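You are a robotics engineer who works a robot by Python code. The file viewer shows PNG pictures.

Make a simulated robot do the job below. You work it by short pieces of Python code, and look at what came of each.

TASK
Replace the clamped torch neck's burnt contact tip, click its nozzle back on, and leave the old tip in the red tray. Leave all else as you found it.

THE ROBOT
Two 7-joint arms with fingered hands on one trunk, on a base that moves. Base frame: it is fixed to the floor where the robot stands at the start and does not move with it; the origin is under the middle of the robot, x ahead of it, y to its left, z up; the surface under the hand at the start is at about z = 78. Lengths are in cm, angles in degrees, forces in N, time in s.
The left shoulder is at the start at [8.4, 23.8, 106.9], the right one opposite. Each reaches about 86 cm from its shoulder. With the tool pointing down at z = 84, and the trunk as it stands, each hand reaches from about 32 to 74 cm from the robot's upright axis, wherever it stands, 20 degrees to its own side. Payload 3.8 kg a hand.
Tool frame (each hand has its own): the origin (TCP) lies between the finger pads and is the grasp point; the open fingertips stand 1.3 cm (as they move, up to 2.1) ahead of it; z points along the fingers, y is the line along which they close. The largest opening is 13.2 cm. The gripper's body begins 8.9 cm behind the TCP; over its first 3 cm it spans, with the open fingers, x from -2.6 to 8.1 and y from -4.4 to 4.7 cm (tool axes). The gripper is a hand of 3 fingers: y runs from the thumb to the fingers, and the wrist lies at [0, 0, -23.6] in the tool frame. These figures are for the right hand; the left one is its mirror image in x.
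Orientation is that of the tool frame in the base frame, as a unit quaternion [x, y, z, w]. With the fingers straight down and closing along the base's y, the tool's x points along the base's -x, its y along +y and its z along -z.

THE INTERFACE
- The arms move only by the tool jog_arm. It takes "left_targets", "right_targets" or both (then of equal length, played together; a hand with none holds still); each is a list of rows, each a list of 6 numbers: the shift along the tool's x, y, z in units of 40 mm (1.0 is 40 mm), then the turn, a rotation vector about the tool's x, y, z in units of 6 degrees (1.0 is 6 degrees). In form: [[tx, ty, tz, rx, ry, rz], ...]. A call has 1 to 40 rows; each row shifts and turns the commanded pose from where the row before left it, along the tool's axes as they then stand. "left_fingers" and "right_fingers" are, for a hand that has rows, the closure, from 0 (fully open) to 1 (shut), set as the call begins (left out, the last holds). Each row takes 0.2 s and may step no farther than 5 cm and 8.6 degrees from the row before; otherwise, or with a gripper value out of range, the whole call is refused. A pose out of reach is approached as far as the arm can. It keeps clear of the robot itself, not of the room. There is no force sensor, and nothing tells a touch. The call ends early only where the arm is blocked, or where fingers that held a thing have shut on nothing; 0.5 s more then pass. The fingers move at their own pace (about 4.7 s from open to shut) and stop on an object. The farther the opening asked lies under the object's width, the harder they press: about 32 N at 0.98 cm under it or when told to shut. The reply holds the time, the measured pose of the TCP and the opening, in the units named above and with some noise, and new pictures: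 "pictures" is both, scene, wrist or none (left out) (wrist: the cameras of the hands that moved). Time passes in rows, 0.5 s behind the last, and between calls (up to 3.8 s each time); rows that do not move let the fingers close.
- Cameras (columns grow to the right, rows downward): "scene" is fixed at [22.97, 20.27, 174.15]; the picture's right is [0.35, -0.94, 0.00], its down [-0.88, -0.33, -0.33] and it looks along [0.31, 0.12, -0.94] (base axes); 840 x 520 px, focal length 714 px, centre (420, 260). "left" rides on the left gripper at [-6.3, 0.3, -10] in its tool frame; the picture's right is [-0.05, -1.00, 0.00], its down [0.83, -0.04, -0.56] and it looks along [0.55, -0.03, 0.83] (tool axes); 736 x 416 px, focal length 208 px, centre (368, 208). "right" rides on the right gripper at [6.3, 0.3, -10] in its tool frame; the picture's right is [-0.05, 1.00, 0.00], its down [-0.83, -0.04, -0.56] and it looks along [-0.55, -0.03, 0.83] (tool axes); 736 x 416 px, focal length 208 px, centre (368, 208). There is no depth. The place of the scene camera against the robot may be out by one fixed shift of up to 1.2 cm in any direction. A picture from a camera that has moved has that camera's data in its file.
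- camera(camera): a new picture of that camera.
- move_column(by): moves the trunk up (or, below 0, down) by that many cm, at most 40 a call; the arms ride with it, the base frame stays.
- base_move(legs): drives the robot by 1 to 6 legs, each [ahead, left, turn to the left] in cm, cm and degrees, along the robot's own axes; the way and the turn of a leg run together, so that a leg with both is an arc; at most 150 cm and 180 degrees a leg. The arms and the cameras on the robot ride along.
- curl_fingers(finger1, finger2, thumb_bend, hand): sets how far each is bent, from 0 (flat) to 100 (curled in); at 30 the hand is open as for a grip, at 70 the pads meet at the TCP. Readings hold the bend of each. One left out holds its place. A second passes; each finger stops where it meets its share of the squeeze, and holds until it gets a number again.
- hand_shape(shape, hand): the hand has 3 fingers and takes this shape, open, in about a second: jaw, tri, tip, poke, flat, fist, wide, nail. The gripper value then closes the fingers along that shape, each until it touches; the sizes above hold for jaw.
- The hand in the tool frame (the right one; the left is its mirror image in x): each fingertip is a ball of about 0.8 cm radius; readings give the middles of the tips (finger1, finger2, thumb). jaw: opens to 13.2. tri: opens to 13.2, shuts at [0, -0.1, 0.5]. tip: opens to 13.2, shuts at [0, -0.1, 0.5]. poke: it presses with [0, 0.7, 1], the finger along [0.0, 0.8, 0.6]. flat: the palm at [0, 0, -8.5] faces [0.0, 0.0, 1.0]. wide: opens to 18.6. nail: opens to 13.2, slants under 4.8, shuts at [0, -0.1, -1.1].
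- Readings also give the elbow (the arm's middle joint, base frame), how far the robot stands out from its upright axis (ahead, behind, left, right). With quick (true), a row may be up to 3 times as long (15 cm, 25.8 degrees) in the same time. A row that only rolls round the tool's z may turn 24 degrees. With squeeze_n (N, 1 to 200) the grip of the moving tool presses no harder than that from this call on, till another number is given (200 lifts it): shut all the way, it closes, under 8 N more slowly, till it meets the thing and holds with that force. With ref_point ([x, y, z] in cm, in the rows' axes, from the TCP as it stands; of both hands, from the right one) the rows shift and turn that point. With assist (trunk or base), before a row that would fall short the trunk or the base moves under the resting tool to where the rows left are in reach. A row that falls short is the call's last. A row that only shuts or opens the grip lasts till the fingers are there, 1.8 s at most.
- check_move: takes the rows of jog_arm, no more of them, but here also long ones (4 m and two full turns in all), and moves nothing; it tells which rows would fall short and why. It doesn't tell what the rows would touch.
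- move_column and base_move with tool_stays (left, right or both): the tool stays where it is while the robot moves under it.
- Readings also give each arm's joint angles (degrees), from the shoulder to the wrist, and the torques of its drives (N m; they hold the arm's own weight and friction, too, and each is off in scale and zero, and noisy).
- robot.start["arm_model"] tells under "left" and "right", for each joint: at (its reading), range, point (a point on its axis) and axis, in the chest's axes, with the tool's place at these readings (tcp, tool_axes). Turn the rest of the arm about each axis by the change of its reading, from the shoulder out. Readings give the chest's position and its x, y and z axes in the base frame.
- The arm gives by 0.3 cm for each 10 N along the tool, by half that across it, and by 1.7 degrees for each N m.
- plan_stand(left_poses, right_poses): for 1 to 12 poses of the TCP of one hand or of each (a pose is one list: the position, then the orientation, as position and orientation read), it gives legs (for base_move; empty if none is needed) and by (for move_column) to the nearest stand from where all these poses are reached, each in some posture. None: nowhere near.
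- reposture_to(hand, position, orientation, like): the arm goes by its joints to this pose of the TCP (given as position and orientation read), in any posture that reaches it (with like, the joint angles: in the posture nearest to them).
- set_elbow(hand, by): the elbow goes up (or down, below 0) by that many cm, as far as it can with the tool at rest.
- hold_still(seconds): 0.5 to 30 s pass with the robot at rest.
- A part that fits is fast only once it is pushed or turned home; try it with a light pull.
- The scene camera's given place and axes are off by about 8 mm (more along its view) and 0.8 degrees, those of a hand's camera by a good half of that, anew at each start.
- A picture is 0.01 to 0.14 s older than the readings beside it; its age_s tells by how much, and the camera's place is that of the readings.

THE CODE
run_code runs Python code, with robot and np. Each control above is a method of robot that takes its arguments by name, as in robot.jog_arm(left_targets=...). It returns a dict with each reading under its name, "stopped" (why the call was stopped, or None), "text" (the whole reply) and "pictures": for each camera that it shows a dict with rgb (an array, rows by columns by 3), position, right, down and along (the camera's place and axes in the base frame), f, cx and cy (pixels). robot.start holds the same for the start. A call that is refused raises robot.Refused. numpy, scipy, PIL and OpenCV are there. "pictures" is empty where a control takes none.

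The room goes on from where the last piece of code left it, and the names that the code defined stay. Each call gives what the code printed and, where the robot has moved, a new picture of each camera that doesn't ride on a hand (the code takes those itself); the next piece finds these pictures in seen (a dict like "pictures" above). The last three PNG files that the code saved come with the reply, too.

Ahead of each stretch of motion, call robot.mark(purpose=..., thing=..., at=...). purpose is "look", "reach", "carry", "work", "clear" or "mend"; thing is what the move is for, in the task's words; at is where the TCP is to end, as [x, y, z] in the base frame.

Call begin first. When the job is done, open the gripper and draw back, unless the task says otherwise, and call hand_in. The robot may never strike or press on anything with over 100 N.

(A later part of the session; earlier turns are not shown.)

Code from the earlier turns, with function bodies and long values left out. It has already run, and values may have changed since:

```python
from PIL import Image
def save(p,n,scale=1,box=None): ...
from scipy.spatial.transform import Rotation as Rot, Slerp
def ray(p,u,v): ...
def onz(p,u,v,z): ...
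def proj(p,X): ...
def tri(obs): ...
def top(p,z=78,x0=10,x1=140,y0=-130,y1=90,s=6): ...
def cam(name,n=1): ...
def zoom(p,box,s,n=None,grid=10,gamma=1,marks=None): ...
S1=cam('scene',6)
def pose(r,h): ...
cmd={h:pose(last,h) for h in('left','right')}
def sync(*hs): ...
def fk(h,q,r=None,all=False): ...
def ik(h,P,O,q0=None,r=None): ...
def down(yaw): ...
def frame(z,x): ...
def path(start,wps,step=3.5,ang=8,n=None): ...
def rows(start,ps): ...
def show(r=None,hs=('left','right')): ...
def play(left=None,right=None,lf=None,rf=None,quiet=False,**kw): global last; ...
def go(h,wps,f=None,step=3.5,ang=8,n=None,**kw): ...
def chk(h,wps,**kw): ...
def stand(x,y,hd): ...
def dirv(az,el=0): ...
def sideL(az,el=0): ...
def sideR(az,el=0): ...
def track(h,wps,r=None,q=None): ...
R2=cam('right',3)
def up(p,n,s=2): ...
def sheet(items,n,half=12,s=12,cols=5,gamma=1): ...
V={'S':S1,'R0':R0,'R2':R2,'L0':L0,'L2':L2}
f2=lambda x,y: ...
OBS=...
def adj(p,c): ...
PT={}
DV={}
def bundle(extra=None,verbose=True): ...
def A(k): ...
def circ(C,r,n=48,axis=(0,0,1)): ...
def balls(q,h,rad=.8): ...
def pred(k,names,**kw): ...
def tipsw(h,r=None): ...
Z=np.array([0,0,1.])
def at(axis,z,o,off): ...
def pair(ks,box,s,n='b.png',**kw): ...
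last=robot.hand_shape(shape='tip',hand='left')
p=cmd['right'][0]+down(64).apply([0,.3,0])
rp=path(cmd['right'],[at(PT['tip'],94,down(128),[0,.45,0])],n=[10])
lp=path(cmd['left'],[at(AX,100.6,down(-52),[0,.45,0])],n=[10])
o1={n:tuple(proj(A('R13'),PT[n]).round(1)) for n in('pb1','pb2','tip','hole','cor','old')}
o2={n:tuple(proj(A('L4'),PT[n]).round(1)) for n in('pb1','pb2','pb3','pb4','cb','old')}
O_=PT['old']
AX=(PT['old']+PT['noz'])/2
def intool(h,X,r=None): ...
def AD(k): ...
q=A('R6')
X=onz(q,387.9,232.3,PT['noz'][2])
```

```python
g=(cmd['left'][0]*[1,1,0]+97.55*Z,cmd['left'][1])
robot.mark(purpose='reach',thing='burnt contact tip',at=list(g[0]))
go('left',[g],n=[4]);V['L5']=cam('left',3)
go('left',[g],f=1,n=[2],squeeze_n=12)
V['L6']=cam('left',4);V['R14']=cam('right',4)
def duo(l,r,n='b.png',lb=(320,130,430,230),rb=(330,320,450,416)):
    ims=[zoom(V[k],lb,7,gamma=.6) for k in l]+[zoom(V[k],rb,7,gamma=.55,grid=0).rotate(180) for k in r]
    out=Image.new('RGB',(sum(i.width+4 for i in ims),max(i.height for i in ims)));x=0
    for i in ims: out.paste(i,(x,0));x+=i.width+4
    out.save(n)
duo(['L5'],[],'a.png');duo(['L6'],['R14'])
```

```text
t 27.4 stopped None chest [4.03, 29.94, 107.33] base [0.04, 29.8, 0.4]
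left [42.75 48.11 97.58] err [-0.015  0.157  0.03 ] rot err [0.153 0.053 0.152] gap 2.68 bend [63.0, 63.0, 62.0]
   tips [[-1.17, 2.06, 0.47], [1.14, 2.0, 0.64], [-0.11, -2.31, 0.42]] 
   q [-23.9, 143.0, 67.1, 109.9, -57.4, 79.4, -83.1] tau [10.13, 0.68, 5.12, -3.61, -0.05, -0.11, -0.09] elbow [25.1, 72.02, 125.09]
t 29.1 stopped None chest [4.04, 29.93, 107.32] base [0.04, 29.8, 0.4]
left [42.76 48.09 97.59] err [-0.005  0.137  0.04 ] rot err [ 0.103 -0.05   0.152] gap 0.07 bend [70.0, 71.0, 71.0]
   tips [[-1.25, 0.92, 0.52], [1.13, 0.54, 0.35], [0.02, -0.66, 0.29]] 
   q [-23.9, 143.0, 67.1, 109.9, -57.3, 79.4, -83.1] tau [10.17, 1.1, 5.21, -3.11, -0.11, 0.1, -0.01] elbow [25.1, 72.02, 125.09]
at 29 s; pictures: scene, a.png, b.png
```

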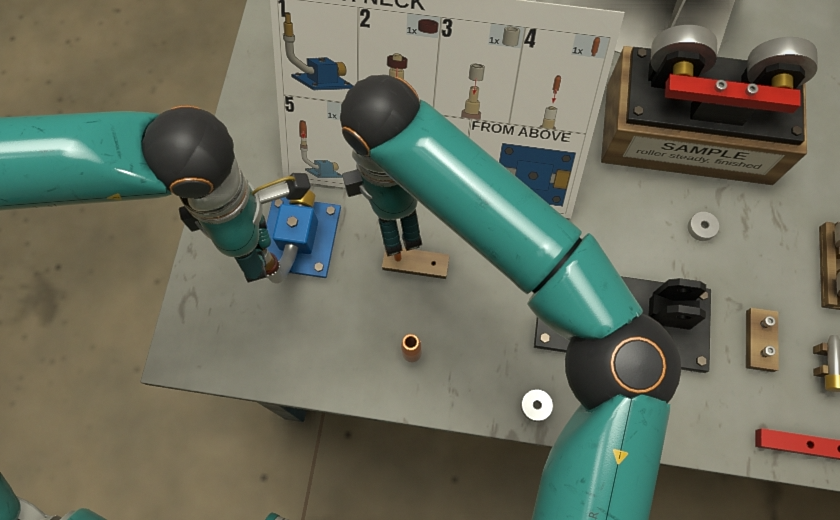

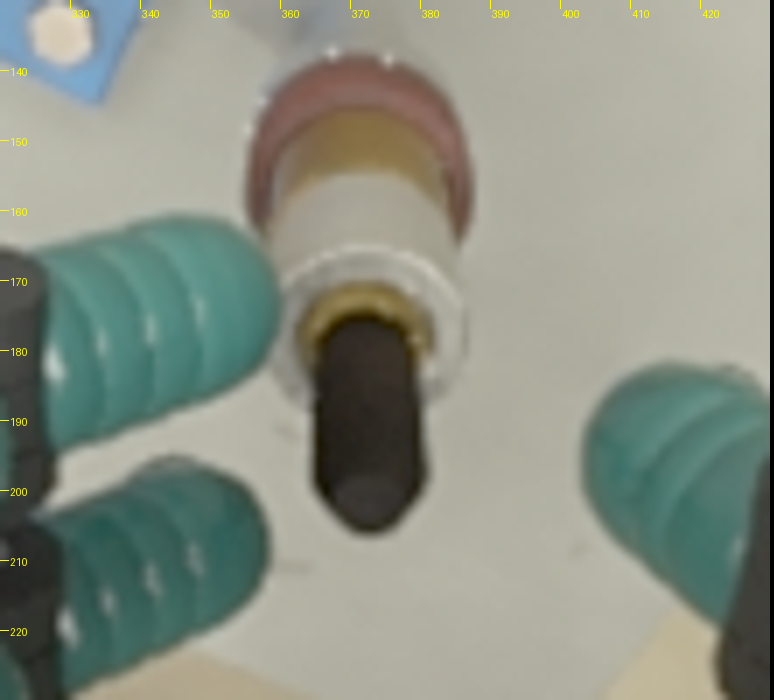

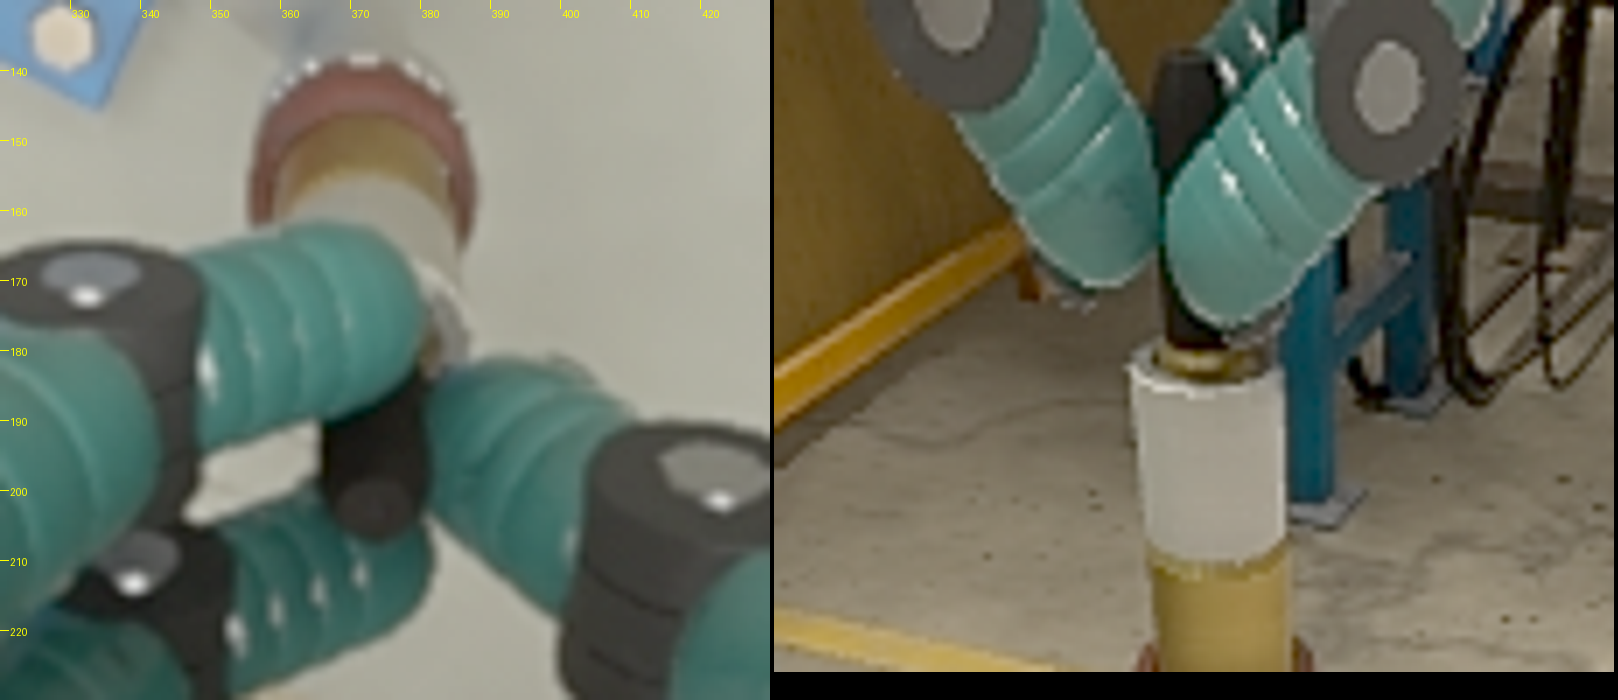

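```python
robot.mark(purpose='work',thing='burnt contact tip',at=list(g[0]+.4*Z))
go('left',[(g[0]+.4*Z,None)],n=[3])
V['L7']=cam('left',4);V['R15']=cam('right',4);duo(['L7'],['R15'])
```

```text
t 30.2 stopped None chest [4.05, 29.91, 107.32] base [0.04, 29.79, 0.4]
left [42.59 47.89 97.66] err [-0.175 -0.063 -0.29 ] rot err [0.05  0.103 0.152] gap 0.01 bend [71.0, 73.0, 71.0]
   tips [[-1.23, 0.67, 0.5], [1.15, 0.17, 0.27], [-0.03, -0.64, 0.26]] 
   q [-23.7, 143.1, 67.2, 109.8, -57.0, 79.7, -83.2] tau [12.47, 0.18, 5.87, -4.46, -0.32, 0.66, -0.03] elbow [25.33, 72.27, 125.18]
at 30 s; pictures: scene, b.png
```

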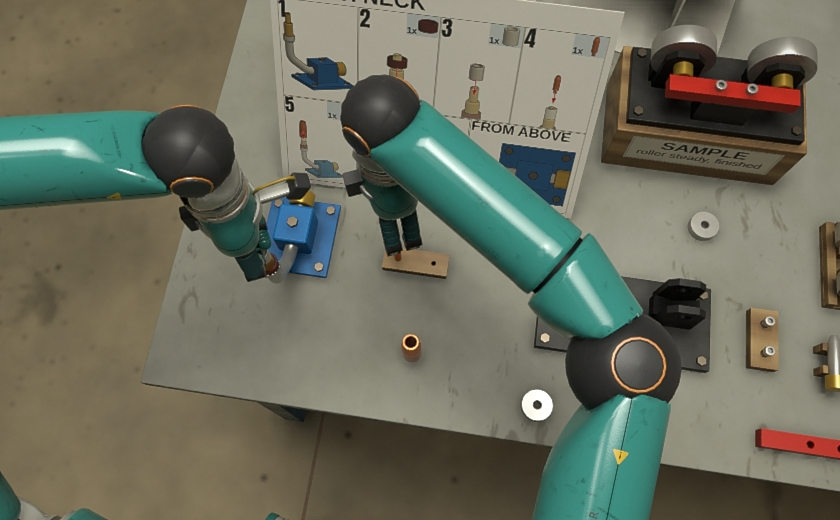

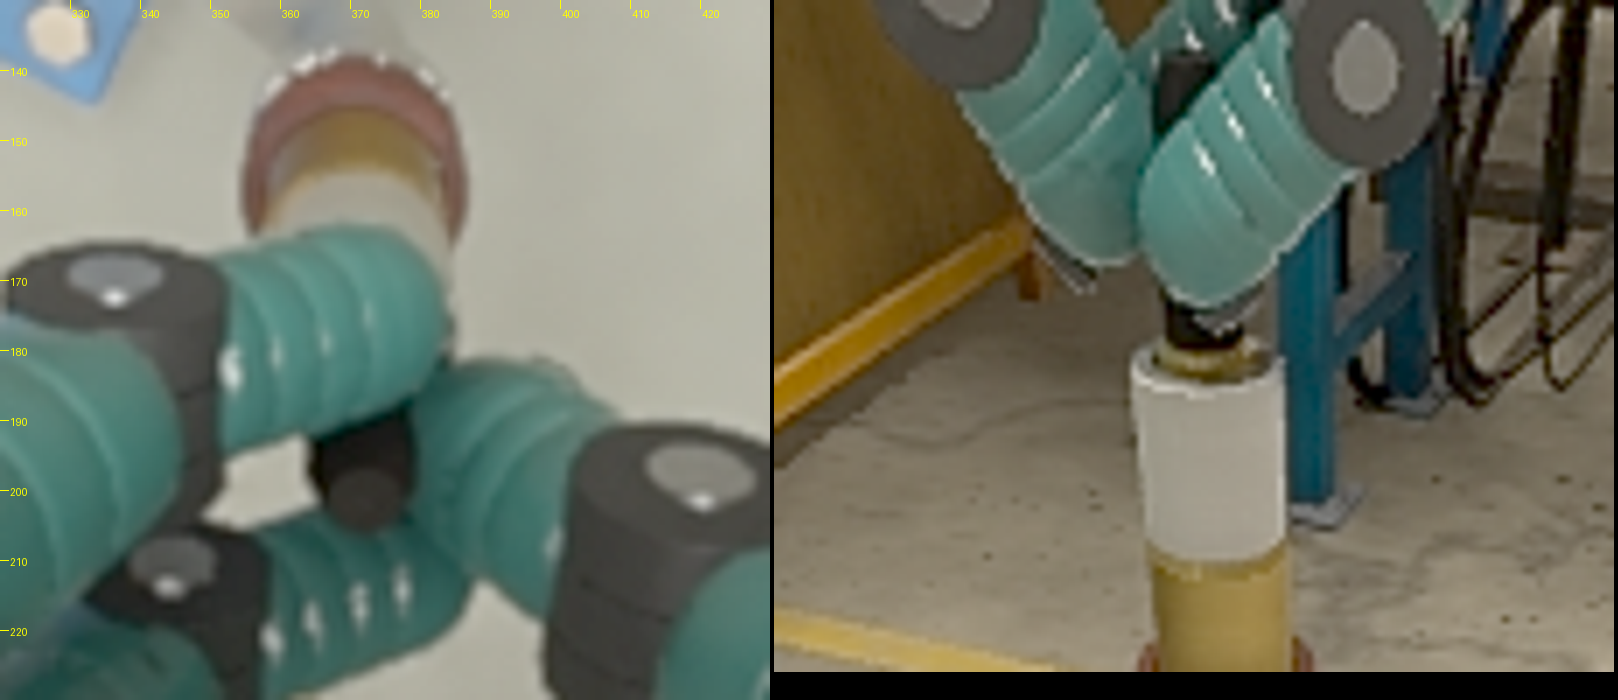

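```python
def spin(h,deg,off,step=20,dz=0,**kw):
    # turn anticlockwise seen from above by deg about the vertical through tool point off
    global last
    n=int(np.ceil(abs(deg)/step));p,o=cmd[h];c=p+o.apply(off)
    last=robot.jog_arm(**{h+'_targets':[[0,0,-dz/n/4,0,0,-deg/n/6]]*n},ref_point=[float(x) for x in off],**kw)
    o2=o*Rot.from_euler('z',-deg,degrees=True);cmd[h]=(c-o2.apply(off)+o.apply([0,0,-dz]),o2);show(last,[h])
    if last['stopped']:print(last['text'][:400])
offL=np.array([.03,.56,0])
robot.mark(purpose='work',thing='burnt contact tip',at=[43.1,48.3,97.7])
go('left',[at(AX,97.72,down(-44),offL)],n=[1])
spin('left',100,offL)
V['L8']=cam('left',4);V['R16']=cam('right',4);duo(['L8'],['R16'])
```

```text
t 30.8 stopped None chest [4.02, 29.91, 107.33] base [0.04, 29.8, 0.4]
left [42.58 47.89 97.65] err [-0.16  0.02 -0.07] rot err [-0.17   0.192  0.057] gap 0.01 bend [72.0, 73.0, 70.0]
   tips [[-1.14, 0.41, 0.39], [1.15, 0.17, 0.27], [-0.04, -0.56, 0.28]] 
   q [-22.7, 143.6, 65.9, 109.7, -56.3, 79.0, -75.5] tau [11.21, 0.72, 4.69, -3.92, -0.15, 0.47, -0.02] elbow [25.08, 71.91, 125.58]
t 32.2 stopped None chest [4.02, 29.83, 107.45] base [0.05, 29.8, 0.4]
left [43.7  47.84 97.77] err [ 0.112 -0.166  0.05 ] rot err [ 0.054 -0.101 -0.307] gap 0.01 bend [74.0, 74.0, 70.0]
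   tips [[-1.24, -0.19, 0.26], [1.19, -0.01, 0.31], [-0.04, -0.56, 0.28]] 
   q [-19.7, 145.5, 60.9, 107.7, -54.4, 76.8, 21.4] tau [10.56, -0.1, 3.75, -2.27, 0.23, 1.22, 0.01] elbow [25.05, 70.65, 126.69]
at 32 s; pictures: scene, b.png
```

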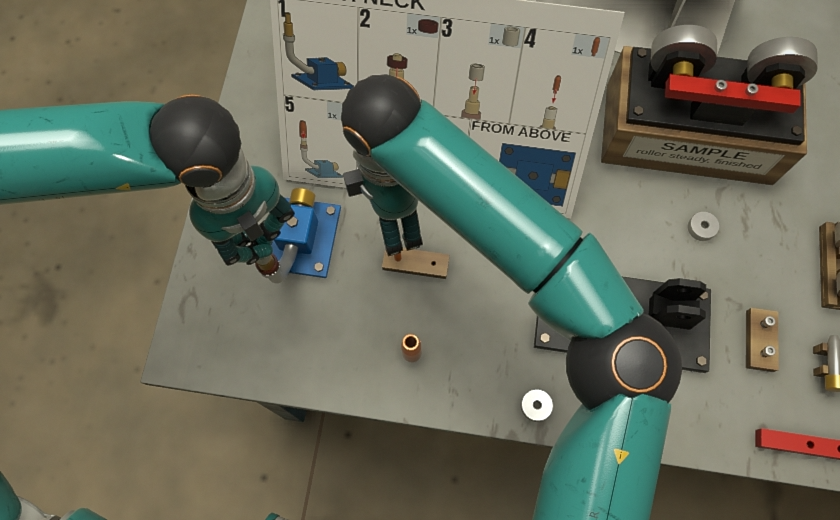

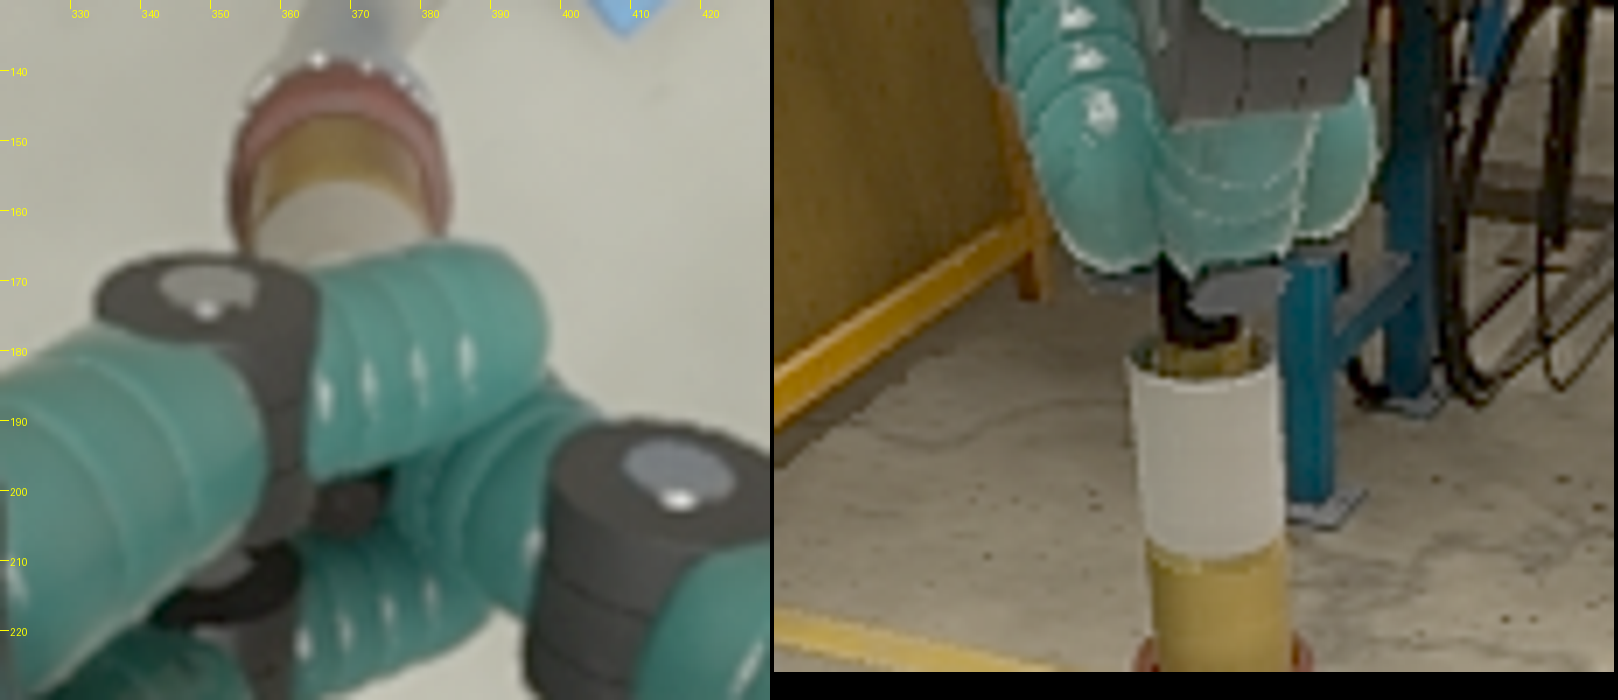

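```python
def strip(ks,box,s,n='b.png',rot=True,**kw):
    ims=[zoom(V[k],box,s,**kw) for k in ks];ims=[i.rotate(180) if rot else i for i in ims]
    out=Image.new('RGB',(sum(i.width+4 for i in ims),ims[0].height));x=0
    for i in ims: out.paste(i,(x,0));x+=i.width+4
    out.save(n)
strip(['R13','R14','R15','R16'],(372,325,404,385),14,gamma=.55,grid=0)
print(intool('left',AX))
```

```text
[-0.042  0.745 -0.892]
at 32 s; pictures: b.png
```

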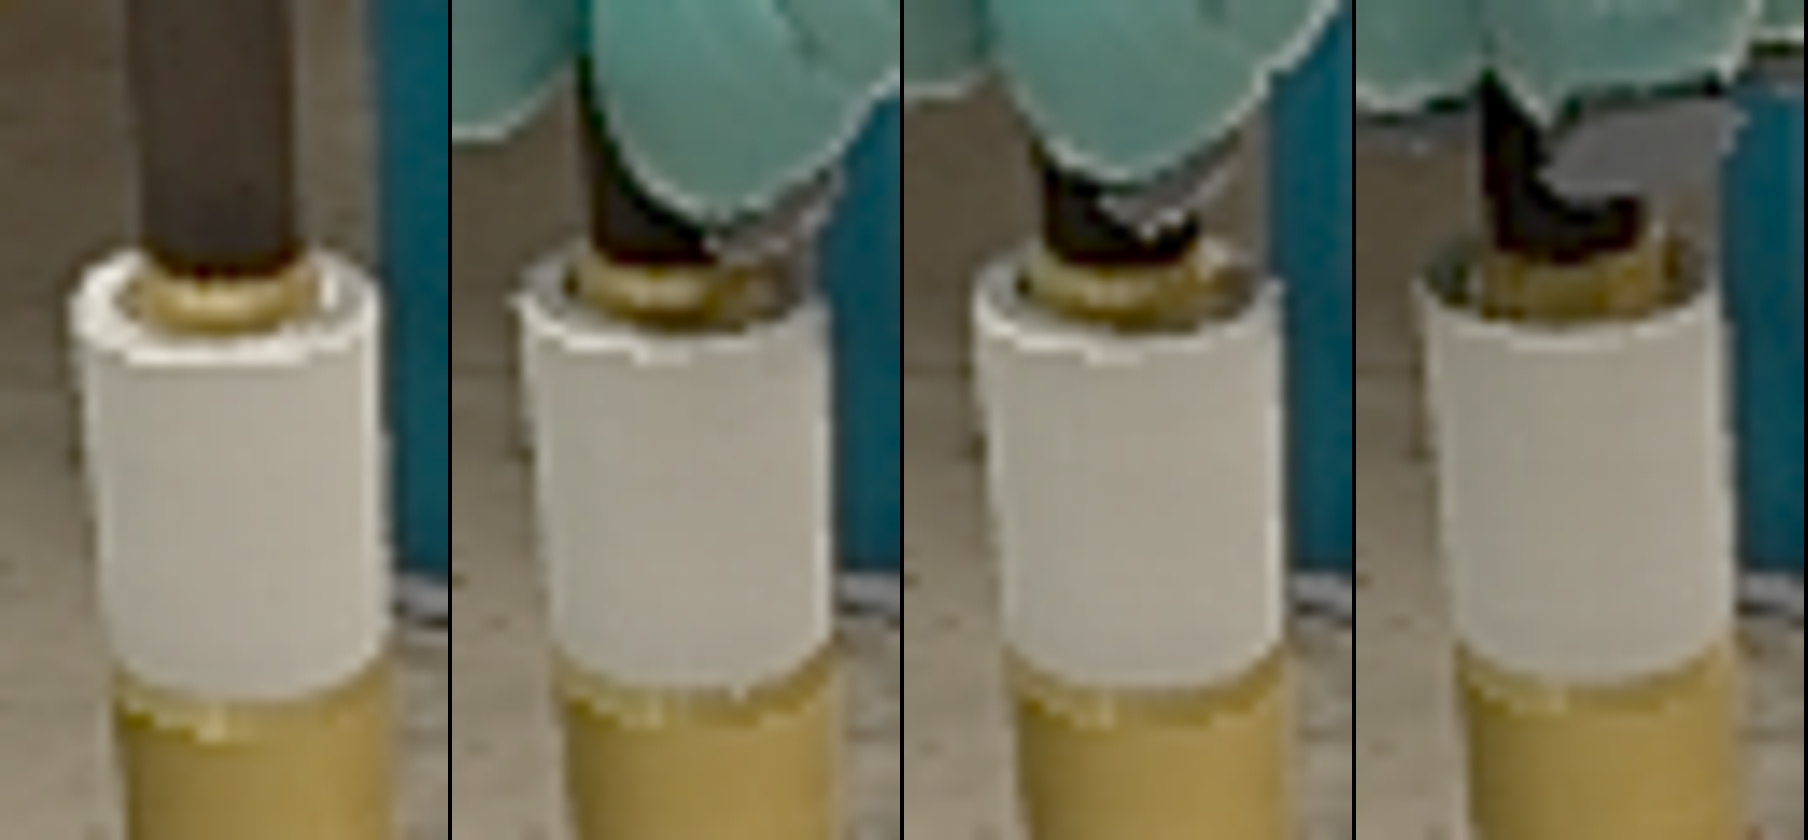

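```python
robot.mark(purpose='reach',thing='burnt contact tip',at=[43.1,48.3,97.55])
go('left',[at(AX,97.72,cmd['left'][1],[0,.65,0])],f=.8,n=[3],quiet=True)
offL=np.array([-.65,0,0])
go('left',[at(AX,97.55,down(40),offL)],n=[2],quiet=True)
spin('left',-92,offL,step=23);V['R17']=cam('right',4);V['L9']=cam('left',4)
spin('left',-76,offL,step=23);V['R18']=cam('right',4);V['L10']=cam('left',4)
print(intool('left',AX))
strip(['R13','R17'],(372,350,404,416),14,gamma=.55,grid=0);duo(['L9','L10'],[],'a.png')
```

```text
Traceback (most recent call last):
  File "code32", line 5, in <module>
    spin('left',-92,offL,step=23);V['R17']=cam('right',4);V['L9']=cam('left',4)
    ~~~~^^^^^^^^^^^^^^^^^^^^^^^^^
  File "code30", line 5, in spin
    last=robot.jog_arm(**{h+'_targets':[[0,0,-dz/n/4,0,0,-deg/n/6]]*n},ref_point=[float(x) for x in off],**kw)
Refused: row 1 steps farther than a row can; nothing moved
at 34 s; pictures: scene
```

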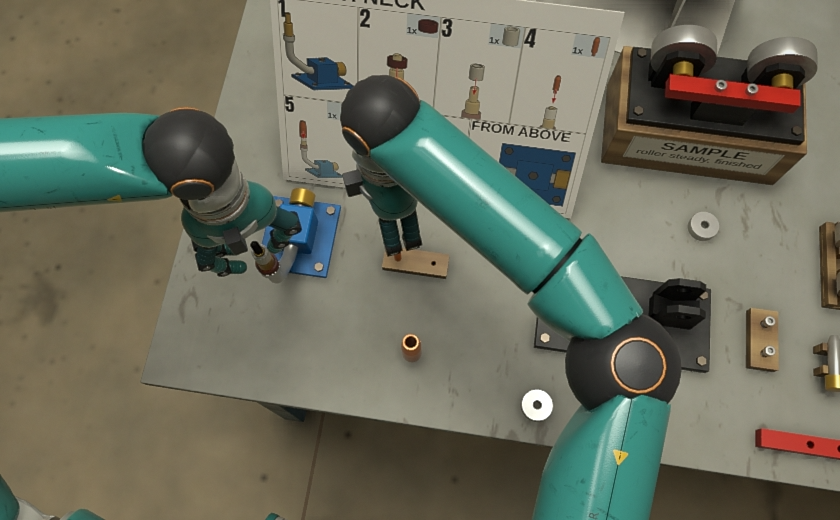

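```python
spin('left',-168,offL,step=17);V['R18']=cam('right',4);V['L10']=cam('left',4)
print(intool('left',AX))
duo(['L10'],['R18'],'a.png')
def tipmarks(q,top,r=.475): return np.vstack([proj(q,circ(top,.3,16)),proj(q,circ(top-.5*Z,r,24)),proj(q,circ(top-2.6*Z,r,24))])
q=A('L10');zoom(V['L10'],(355,120,410,205),12,'b.png',gamma=.5,marks=np.vstack([tipmarks(q,PT['old']),proj(q,circ(PT['old']-2.8*Z,.93)),proj(q,circ(PT['old']-6.7*Z,1.3))]))
```

```text
t 37.0 stopped None chest [3.98, 29.88, 107.44] base [0.04, 29.8, 0.4]
left [43.59 48.96 97.58] err [0.083 0.154 0.03 ] rot err [-0.103 -0.05   0.105] gap 2.78 bend [62.0, 62.0, 62.0]
   tips [[-1.2, 2.25, 0.48], [1.21, 2.26, 0.41], [0.01, -2.26, 0.34]] 
   q [-35.9, 140.9, 80.7, 108.1, -62.9, 85.4, -158.0] tau [11.14, -0.34, 5.54, -2.88, 0.02, -0.07, -0.09] elbow [26.27, 73.56, 122.28]
[-0.823  0.03  -1.08 ]
at 37 s; pictures: scene, a.png, b.png
```

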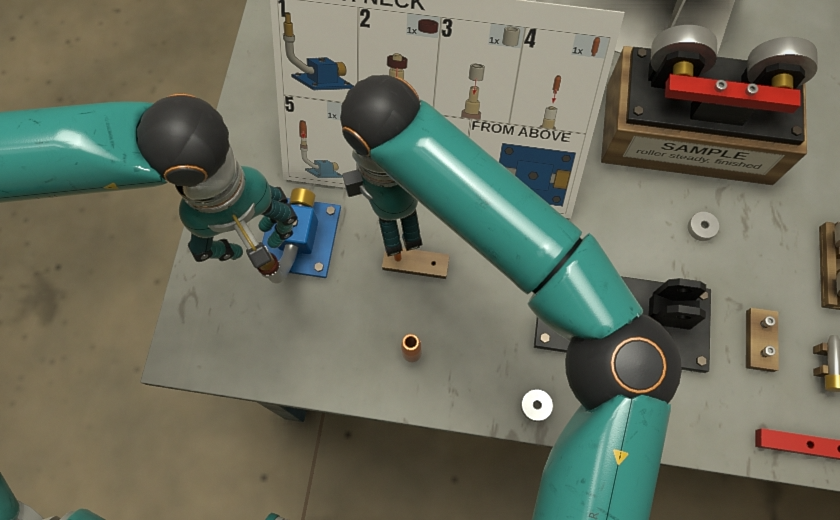

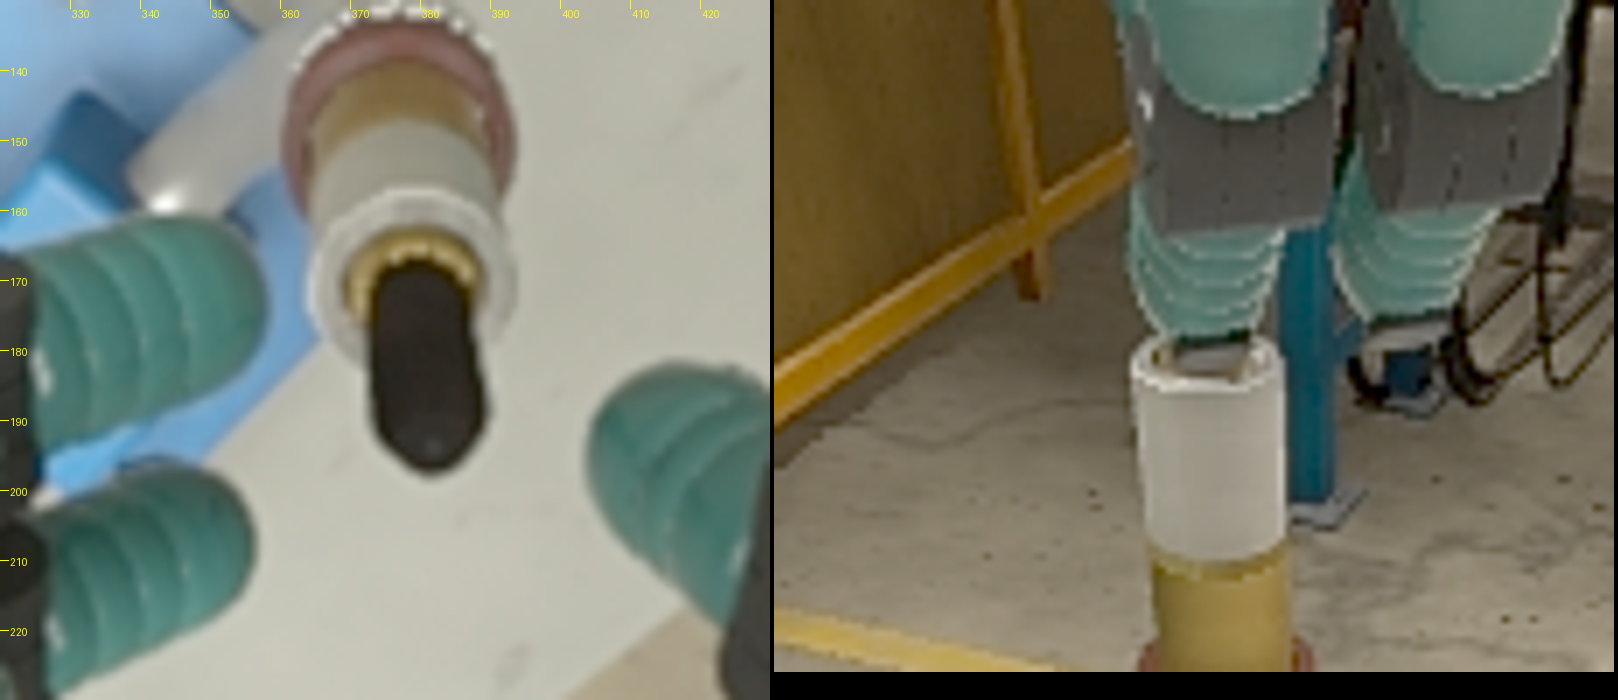

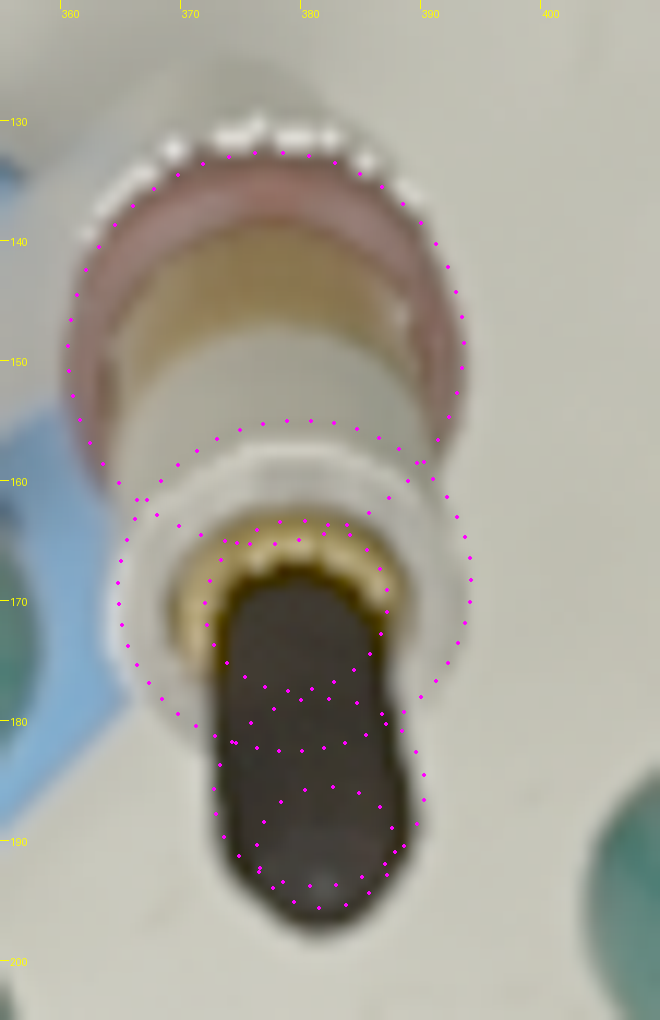

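```python
cmd['left']=(cmd['left'][0]+[.05,.11,.02],cmd['left'][1])
offL=np.array([-.65,0,0])
go('left',[at(AX,97.55,down(-134),offL)],n=[1],f=.85,squeeze_n=200);print(intool('left',AX))
last=robot.curl_fingers(finger1=73,thumb_bend=73,hand='left');show(last,['left']);print(intool('left',AX))
V['L11']=cam('left',4);V['R19']=cam('right',4);duo(['L11'],['R19'])
```

```text
t 37.7 stopped None chest [3.98, 29.87, 107.44] base [0.04, 29.8, 0.4]
left [43.55 48.58 97.41] err [-0.009 -0.182 -0.14 ] rot err [-0.195  0.166 -0.205] gap 1.93 bend [66.0, 66.0, 65.0]
   tips [[-1.18, 1.52, 0.42], [1.18, 1.5, 0.5], [0.01, -1.31, 0.18]] 
   q [-36.2, 141.3, 80.9, 108.1, -63.0, 85.2, -163.9] tau [11.23, 0.22, 5.79, -3.02, 0.1, 0.03, -0.07] elbow [26.49, 73.26, 122.15]
[-0.519 -0.118 -1.249]
t 38.8 stopped None chest [4.04, 29.93, 107.34] base [0.03, 29.8, 0.4]
left [43.12 48.88 97.49] err [-0.439  0.118 -0.06 ] rot err [0.166 0.195 0.051] gap 0.51 bend [69.0, 64.0, 70.0]
   tips [[-1.14, 0.94, 0.39], [1.13, 1.82, 0.47], [0.08, -0.72, 0.41]] 
   q [-36.2, 141.1, 80.9, 108.3, -62.9, 85.5, -163.7] tau [11.65, 0.39, 6.8, -4.01, -0.64, -1.77, -0.04] elbow [26.74, 73.42, 122.55]
[-0.431  0.392 -1.173]
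at 39 s; pictures: scene, b.png
```

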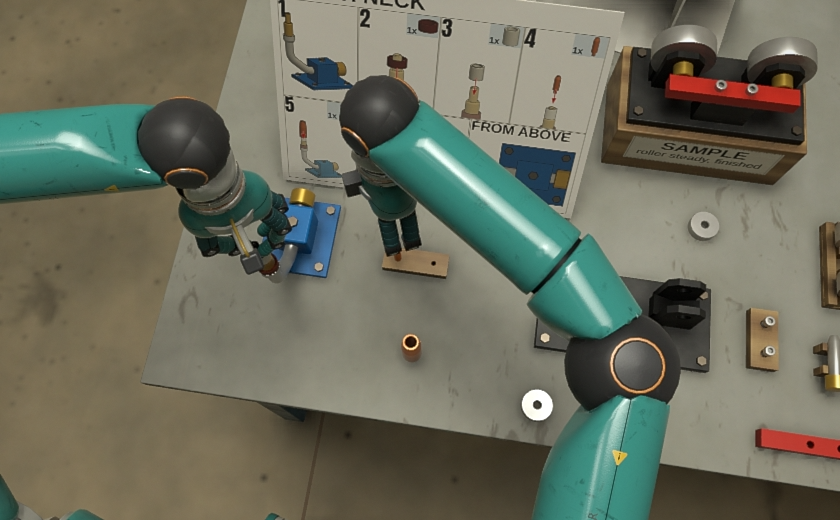

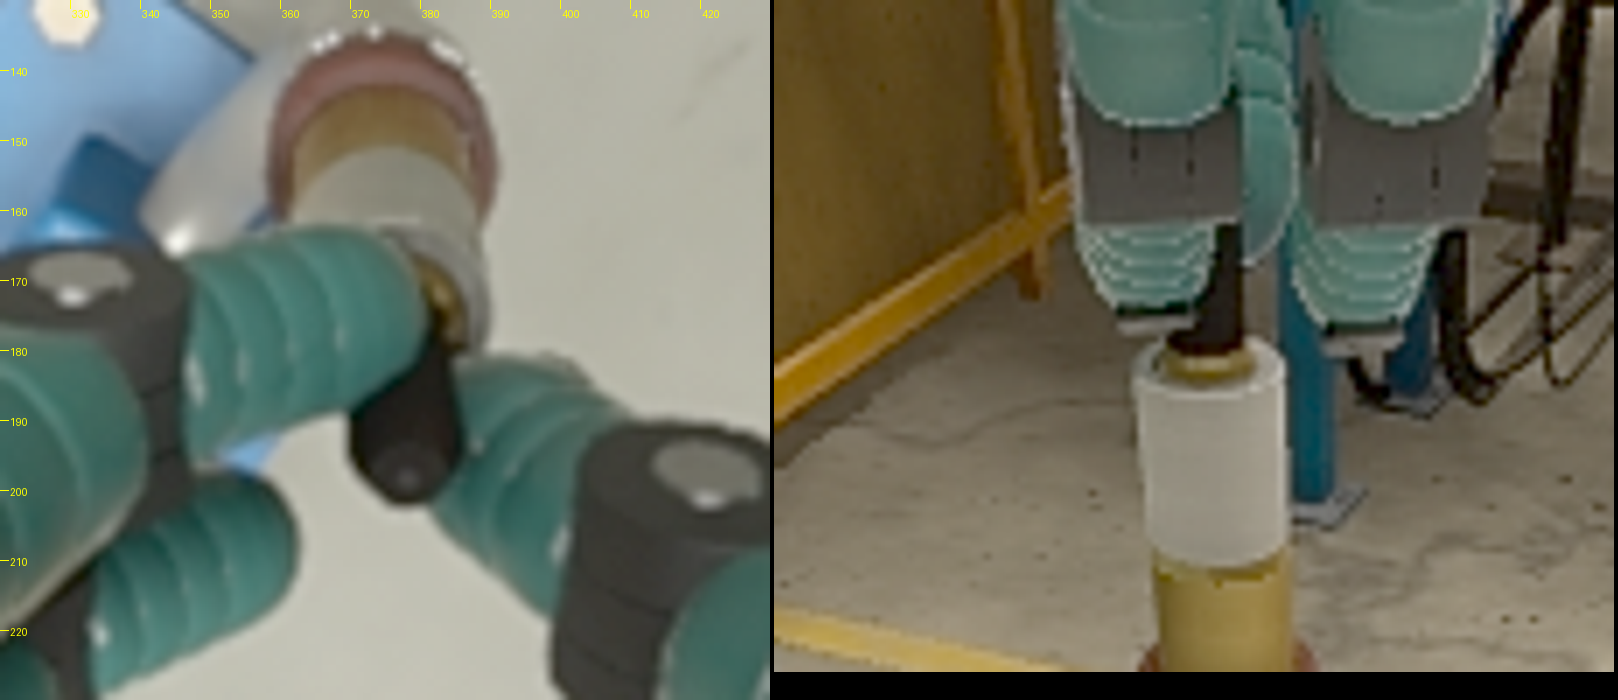

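```python
offL=np.array([-.52,.25,0])
robot.mark(purpose='work',thing='burnt contact tip',at=[43.1,48.3,97.6])
go('left',[at(AX,97.55,down(-126),offL)],n=[1],quiet=True)
spin('left',150,offL,step=17);print(intool('left',AX))
V['L12']=cam('left',4);V['R20']=cam('right',4);duo(['L12'],['R20'])
```

```text
t 41.8 stopped None chest [4.31, 29.86, 107.47] base [0.04, 29.8, 0.4]
left [43.32 47.55 97.33] err [ 0.586 -0.304 -0.22 ] rot err [-0.265 -0.408  0.125] gap 0.0 bend [73.0, 64.0, 71.0]
   tips [[-1.19, 0.26, 0.2], [1.13, 1.82, 0.47], [0.06, -0.4, 0.14]] 
   q [-21.9, 144.5, 64.0, 109.2, -56.1, 77.3, -8.1] tau [10.77, 0.3, 4.08, -0.37, 1.56, 2.78, 0.11] elbow [25.43, 71.25, 125.96]
[-0.116  0.757 -1.336]
at 42 s; pictures: scene, b.png
```

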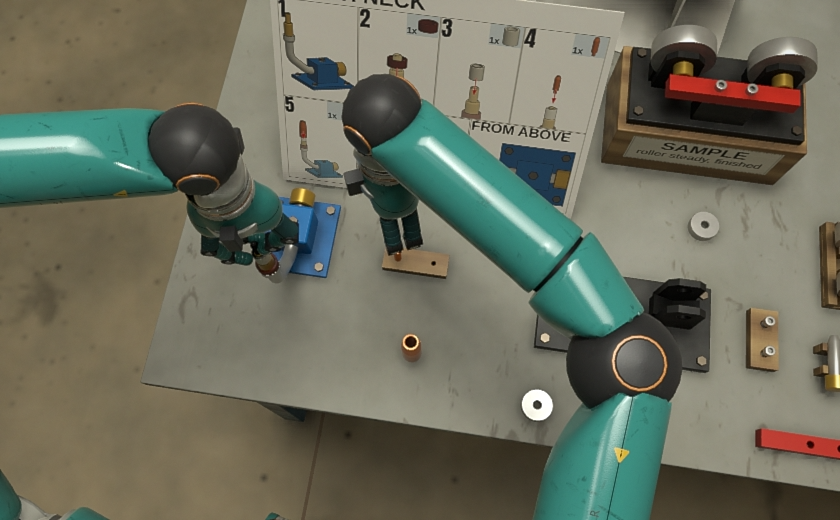

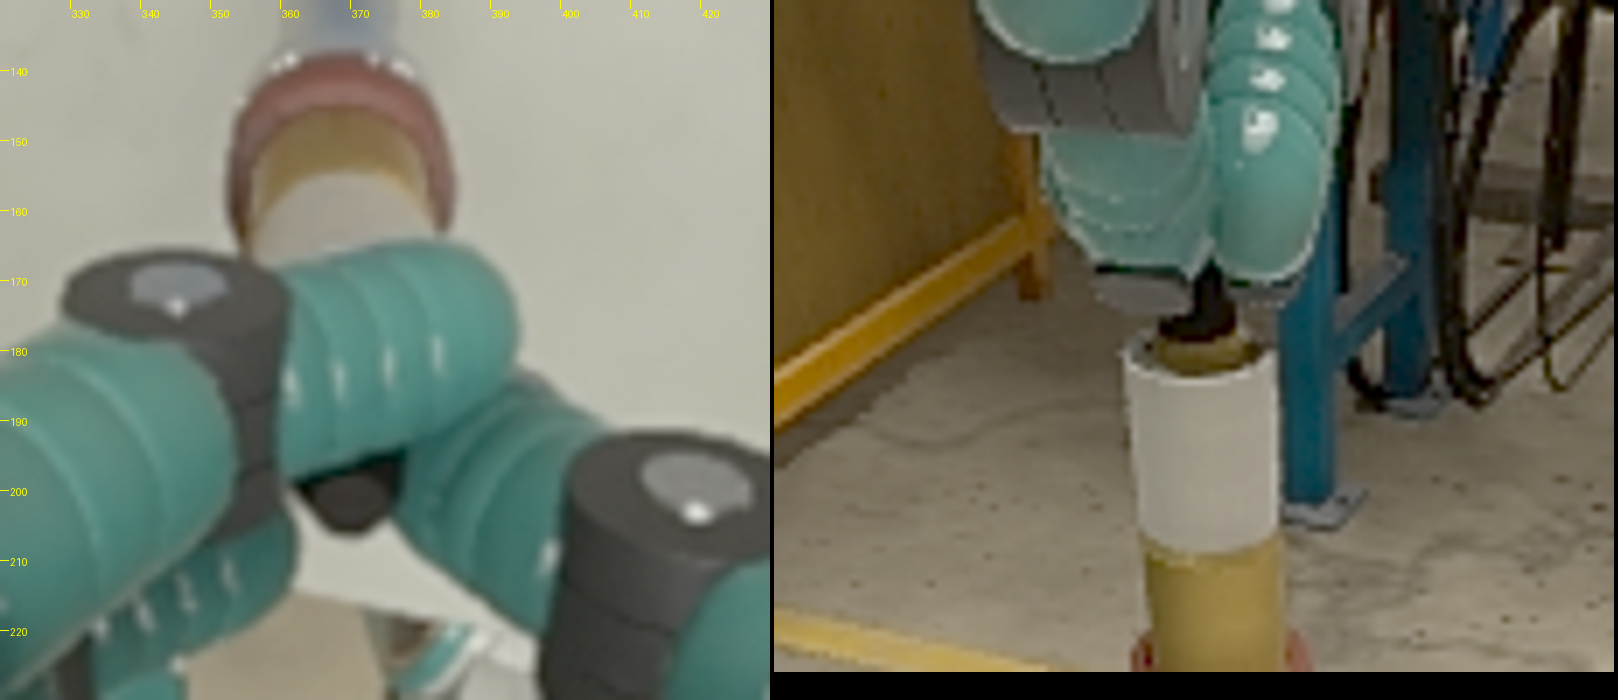

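```python
zoom(R2,(20,285,170,416),10,gamma=.9,grid=0).rotate(180).save('a.png')
zoom(S1,(530,65,580,135),16,'b.png',grid=0)
```

```text
at 42 s; pictures: a.png, b.png
```

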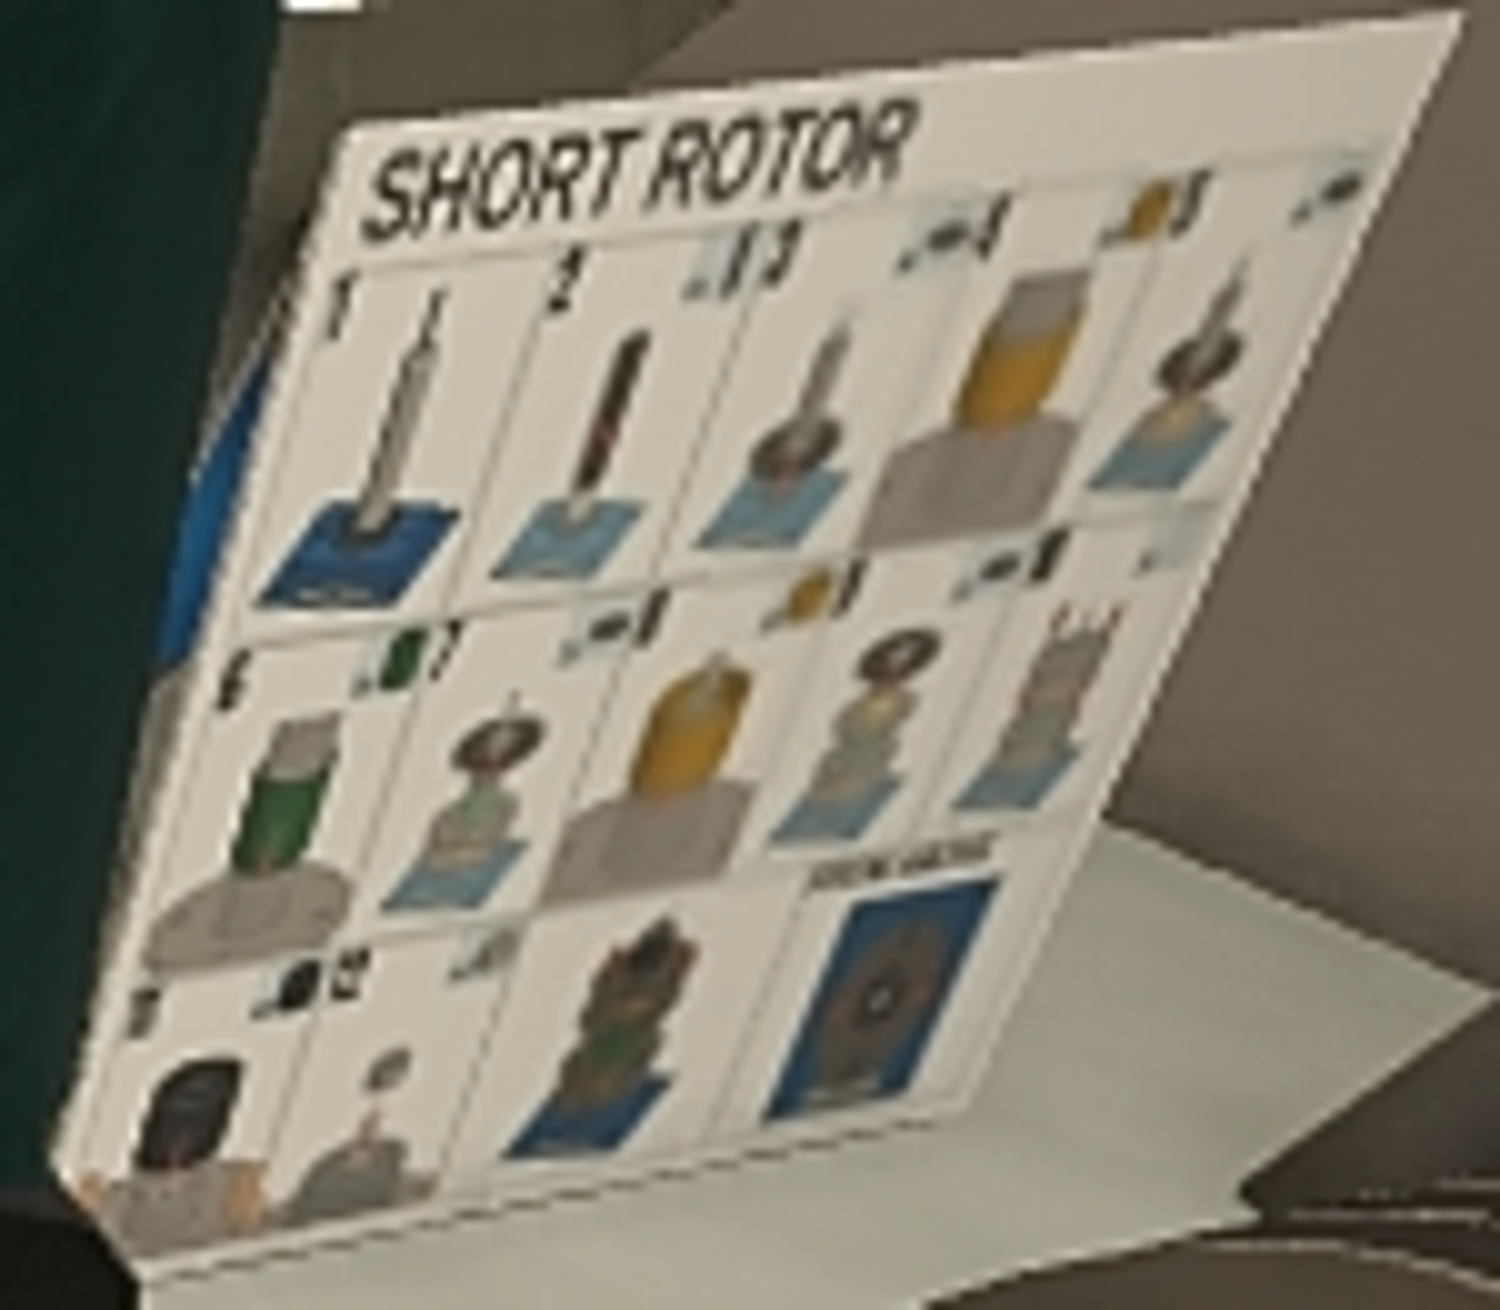

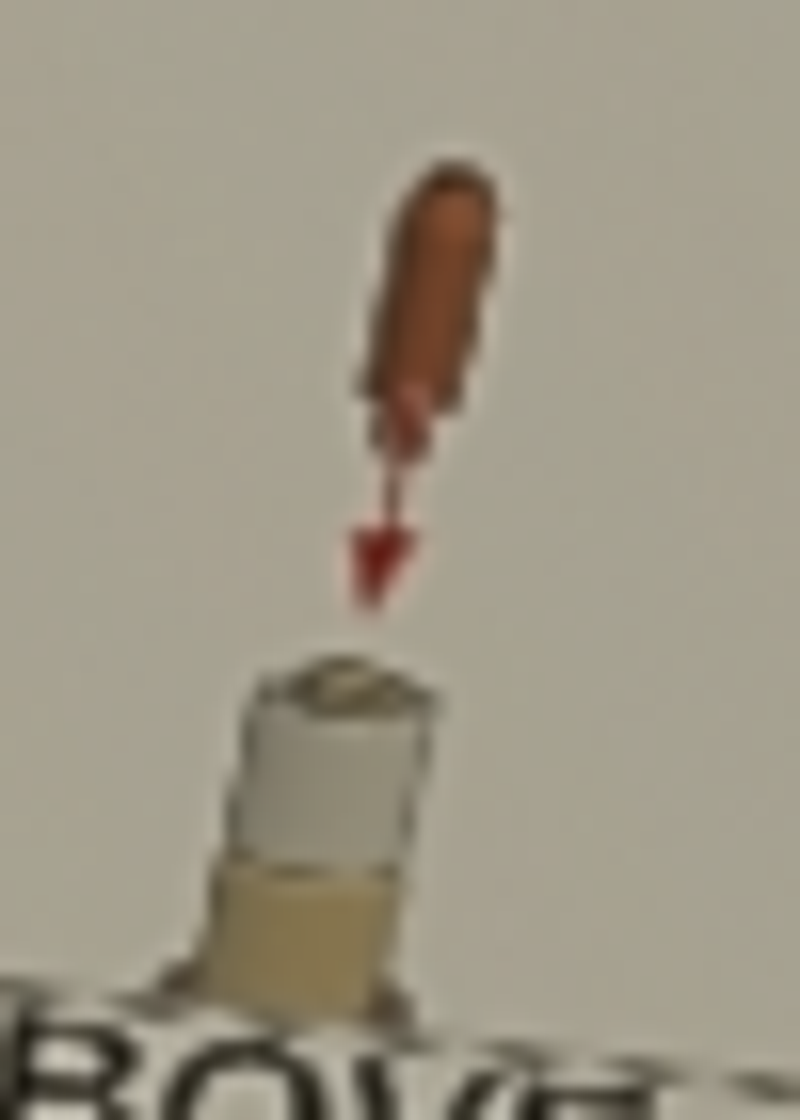

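```python
robot.mark(purpose='mend',thing='burnt contact tip',at=[43.1,48.3,97.55])
go('left',[at(AX,97.55,cmd['left'][1],[-.25,.5,0])],f=.82,n=[3],quiet=True)
offL=np.array([-.72,.1,0])
go('left',[at(AX,97.55,down(y),offL) for y in np.linspace(24,-52,10)[1:]],n=[1]*9)
print(intool('left',AX));last=robot.hold_still(seconds=.5);show(last,['left']);print(intool('left',AX))
V['L13']=cam('left',4);V['R21']=cam('right',4);duo(['L13'],['R21'],'a.png')
strip(['R13','R21'],(372,340,404,416),14,gamma=.55,grid=0)
```

```text
t 45.1 stopped None chest [4.27, 29.89, 107.41] base [0.04, 29.8, 0.4]
left [42.61 48.81 97.73] err [0.025 0.01  0.18 ] rot err [ 0.     0.    -0.105] gap 2.42 bend [63.0, 63.0, 63.0]
   tips [[-1.21, 2.0, 0.45], [1.21, 2.03, 0.48], [0.04, -2.09, 0.41]] 
   q [-28.9, 140.8, 73.1, 110.5, -60.1, 82.2, -82.3] tau [10.44, 0.5, 5.45, -2.82, -0.02, -0.04, 0.0] elbow [25.48, 73.29, 123.69]
[-0.712  0.075 -0.931]
t 45.6 stopped None chest [4.26, 29.9, 107.41] base [0.04, 29.8, 0.4]
left [42.58 48.83 97.72] err [-0.005  0.03   0.17 ] rot err [ 0.103 -0.05  -0.054] gap 2.42 bend [63.0, 63.0, 63.0]
   tips [[-1.21, 2.0, 0.45], [1.21, 2.03, 0.48], [0.04, -2.09, 0.41]] 
   q [-28.9, 140.7, 73.1, 110.6, -60.1, 82.2, -82.1] tau [10.83, 0.26, 5.48, -3.09, -0.01, -0.06, 0.0] elbow [25.48, 73.29, 123.69]
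[-0.746  0.088 -0.942]
at 46 s; pictures: scene, a.png, b.png
```

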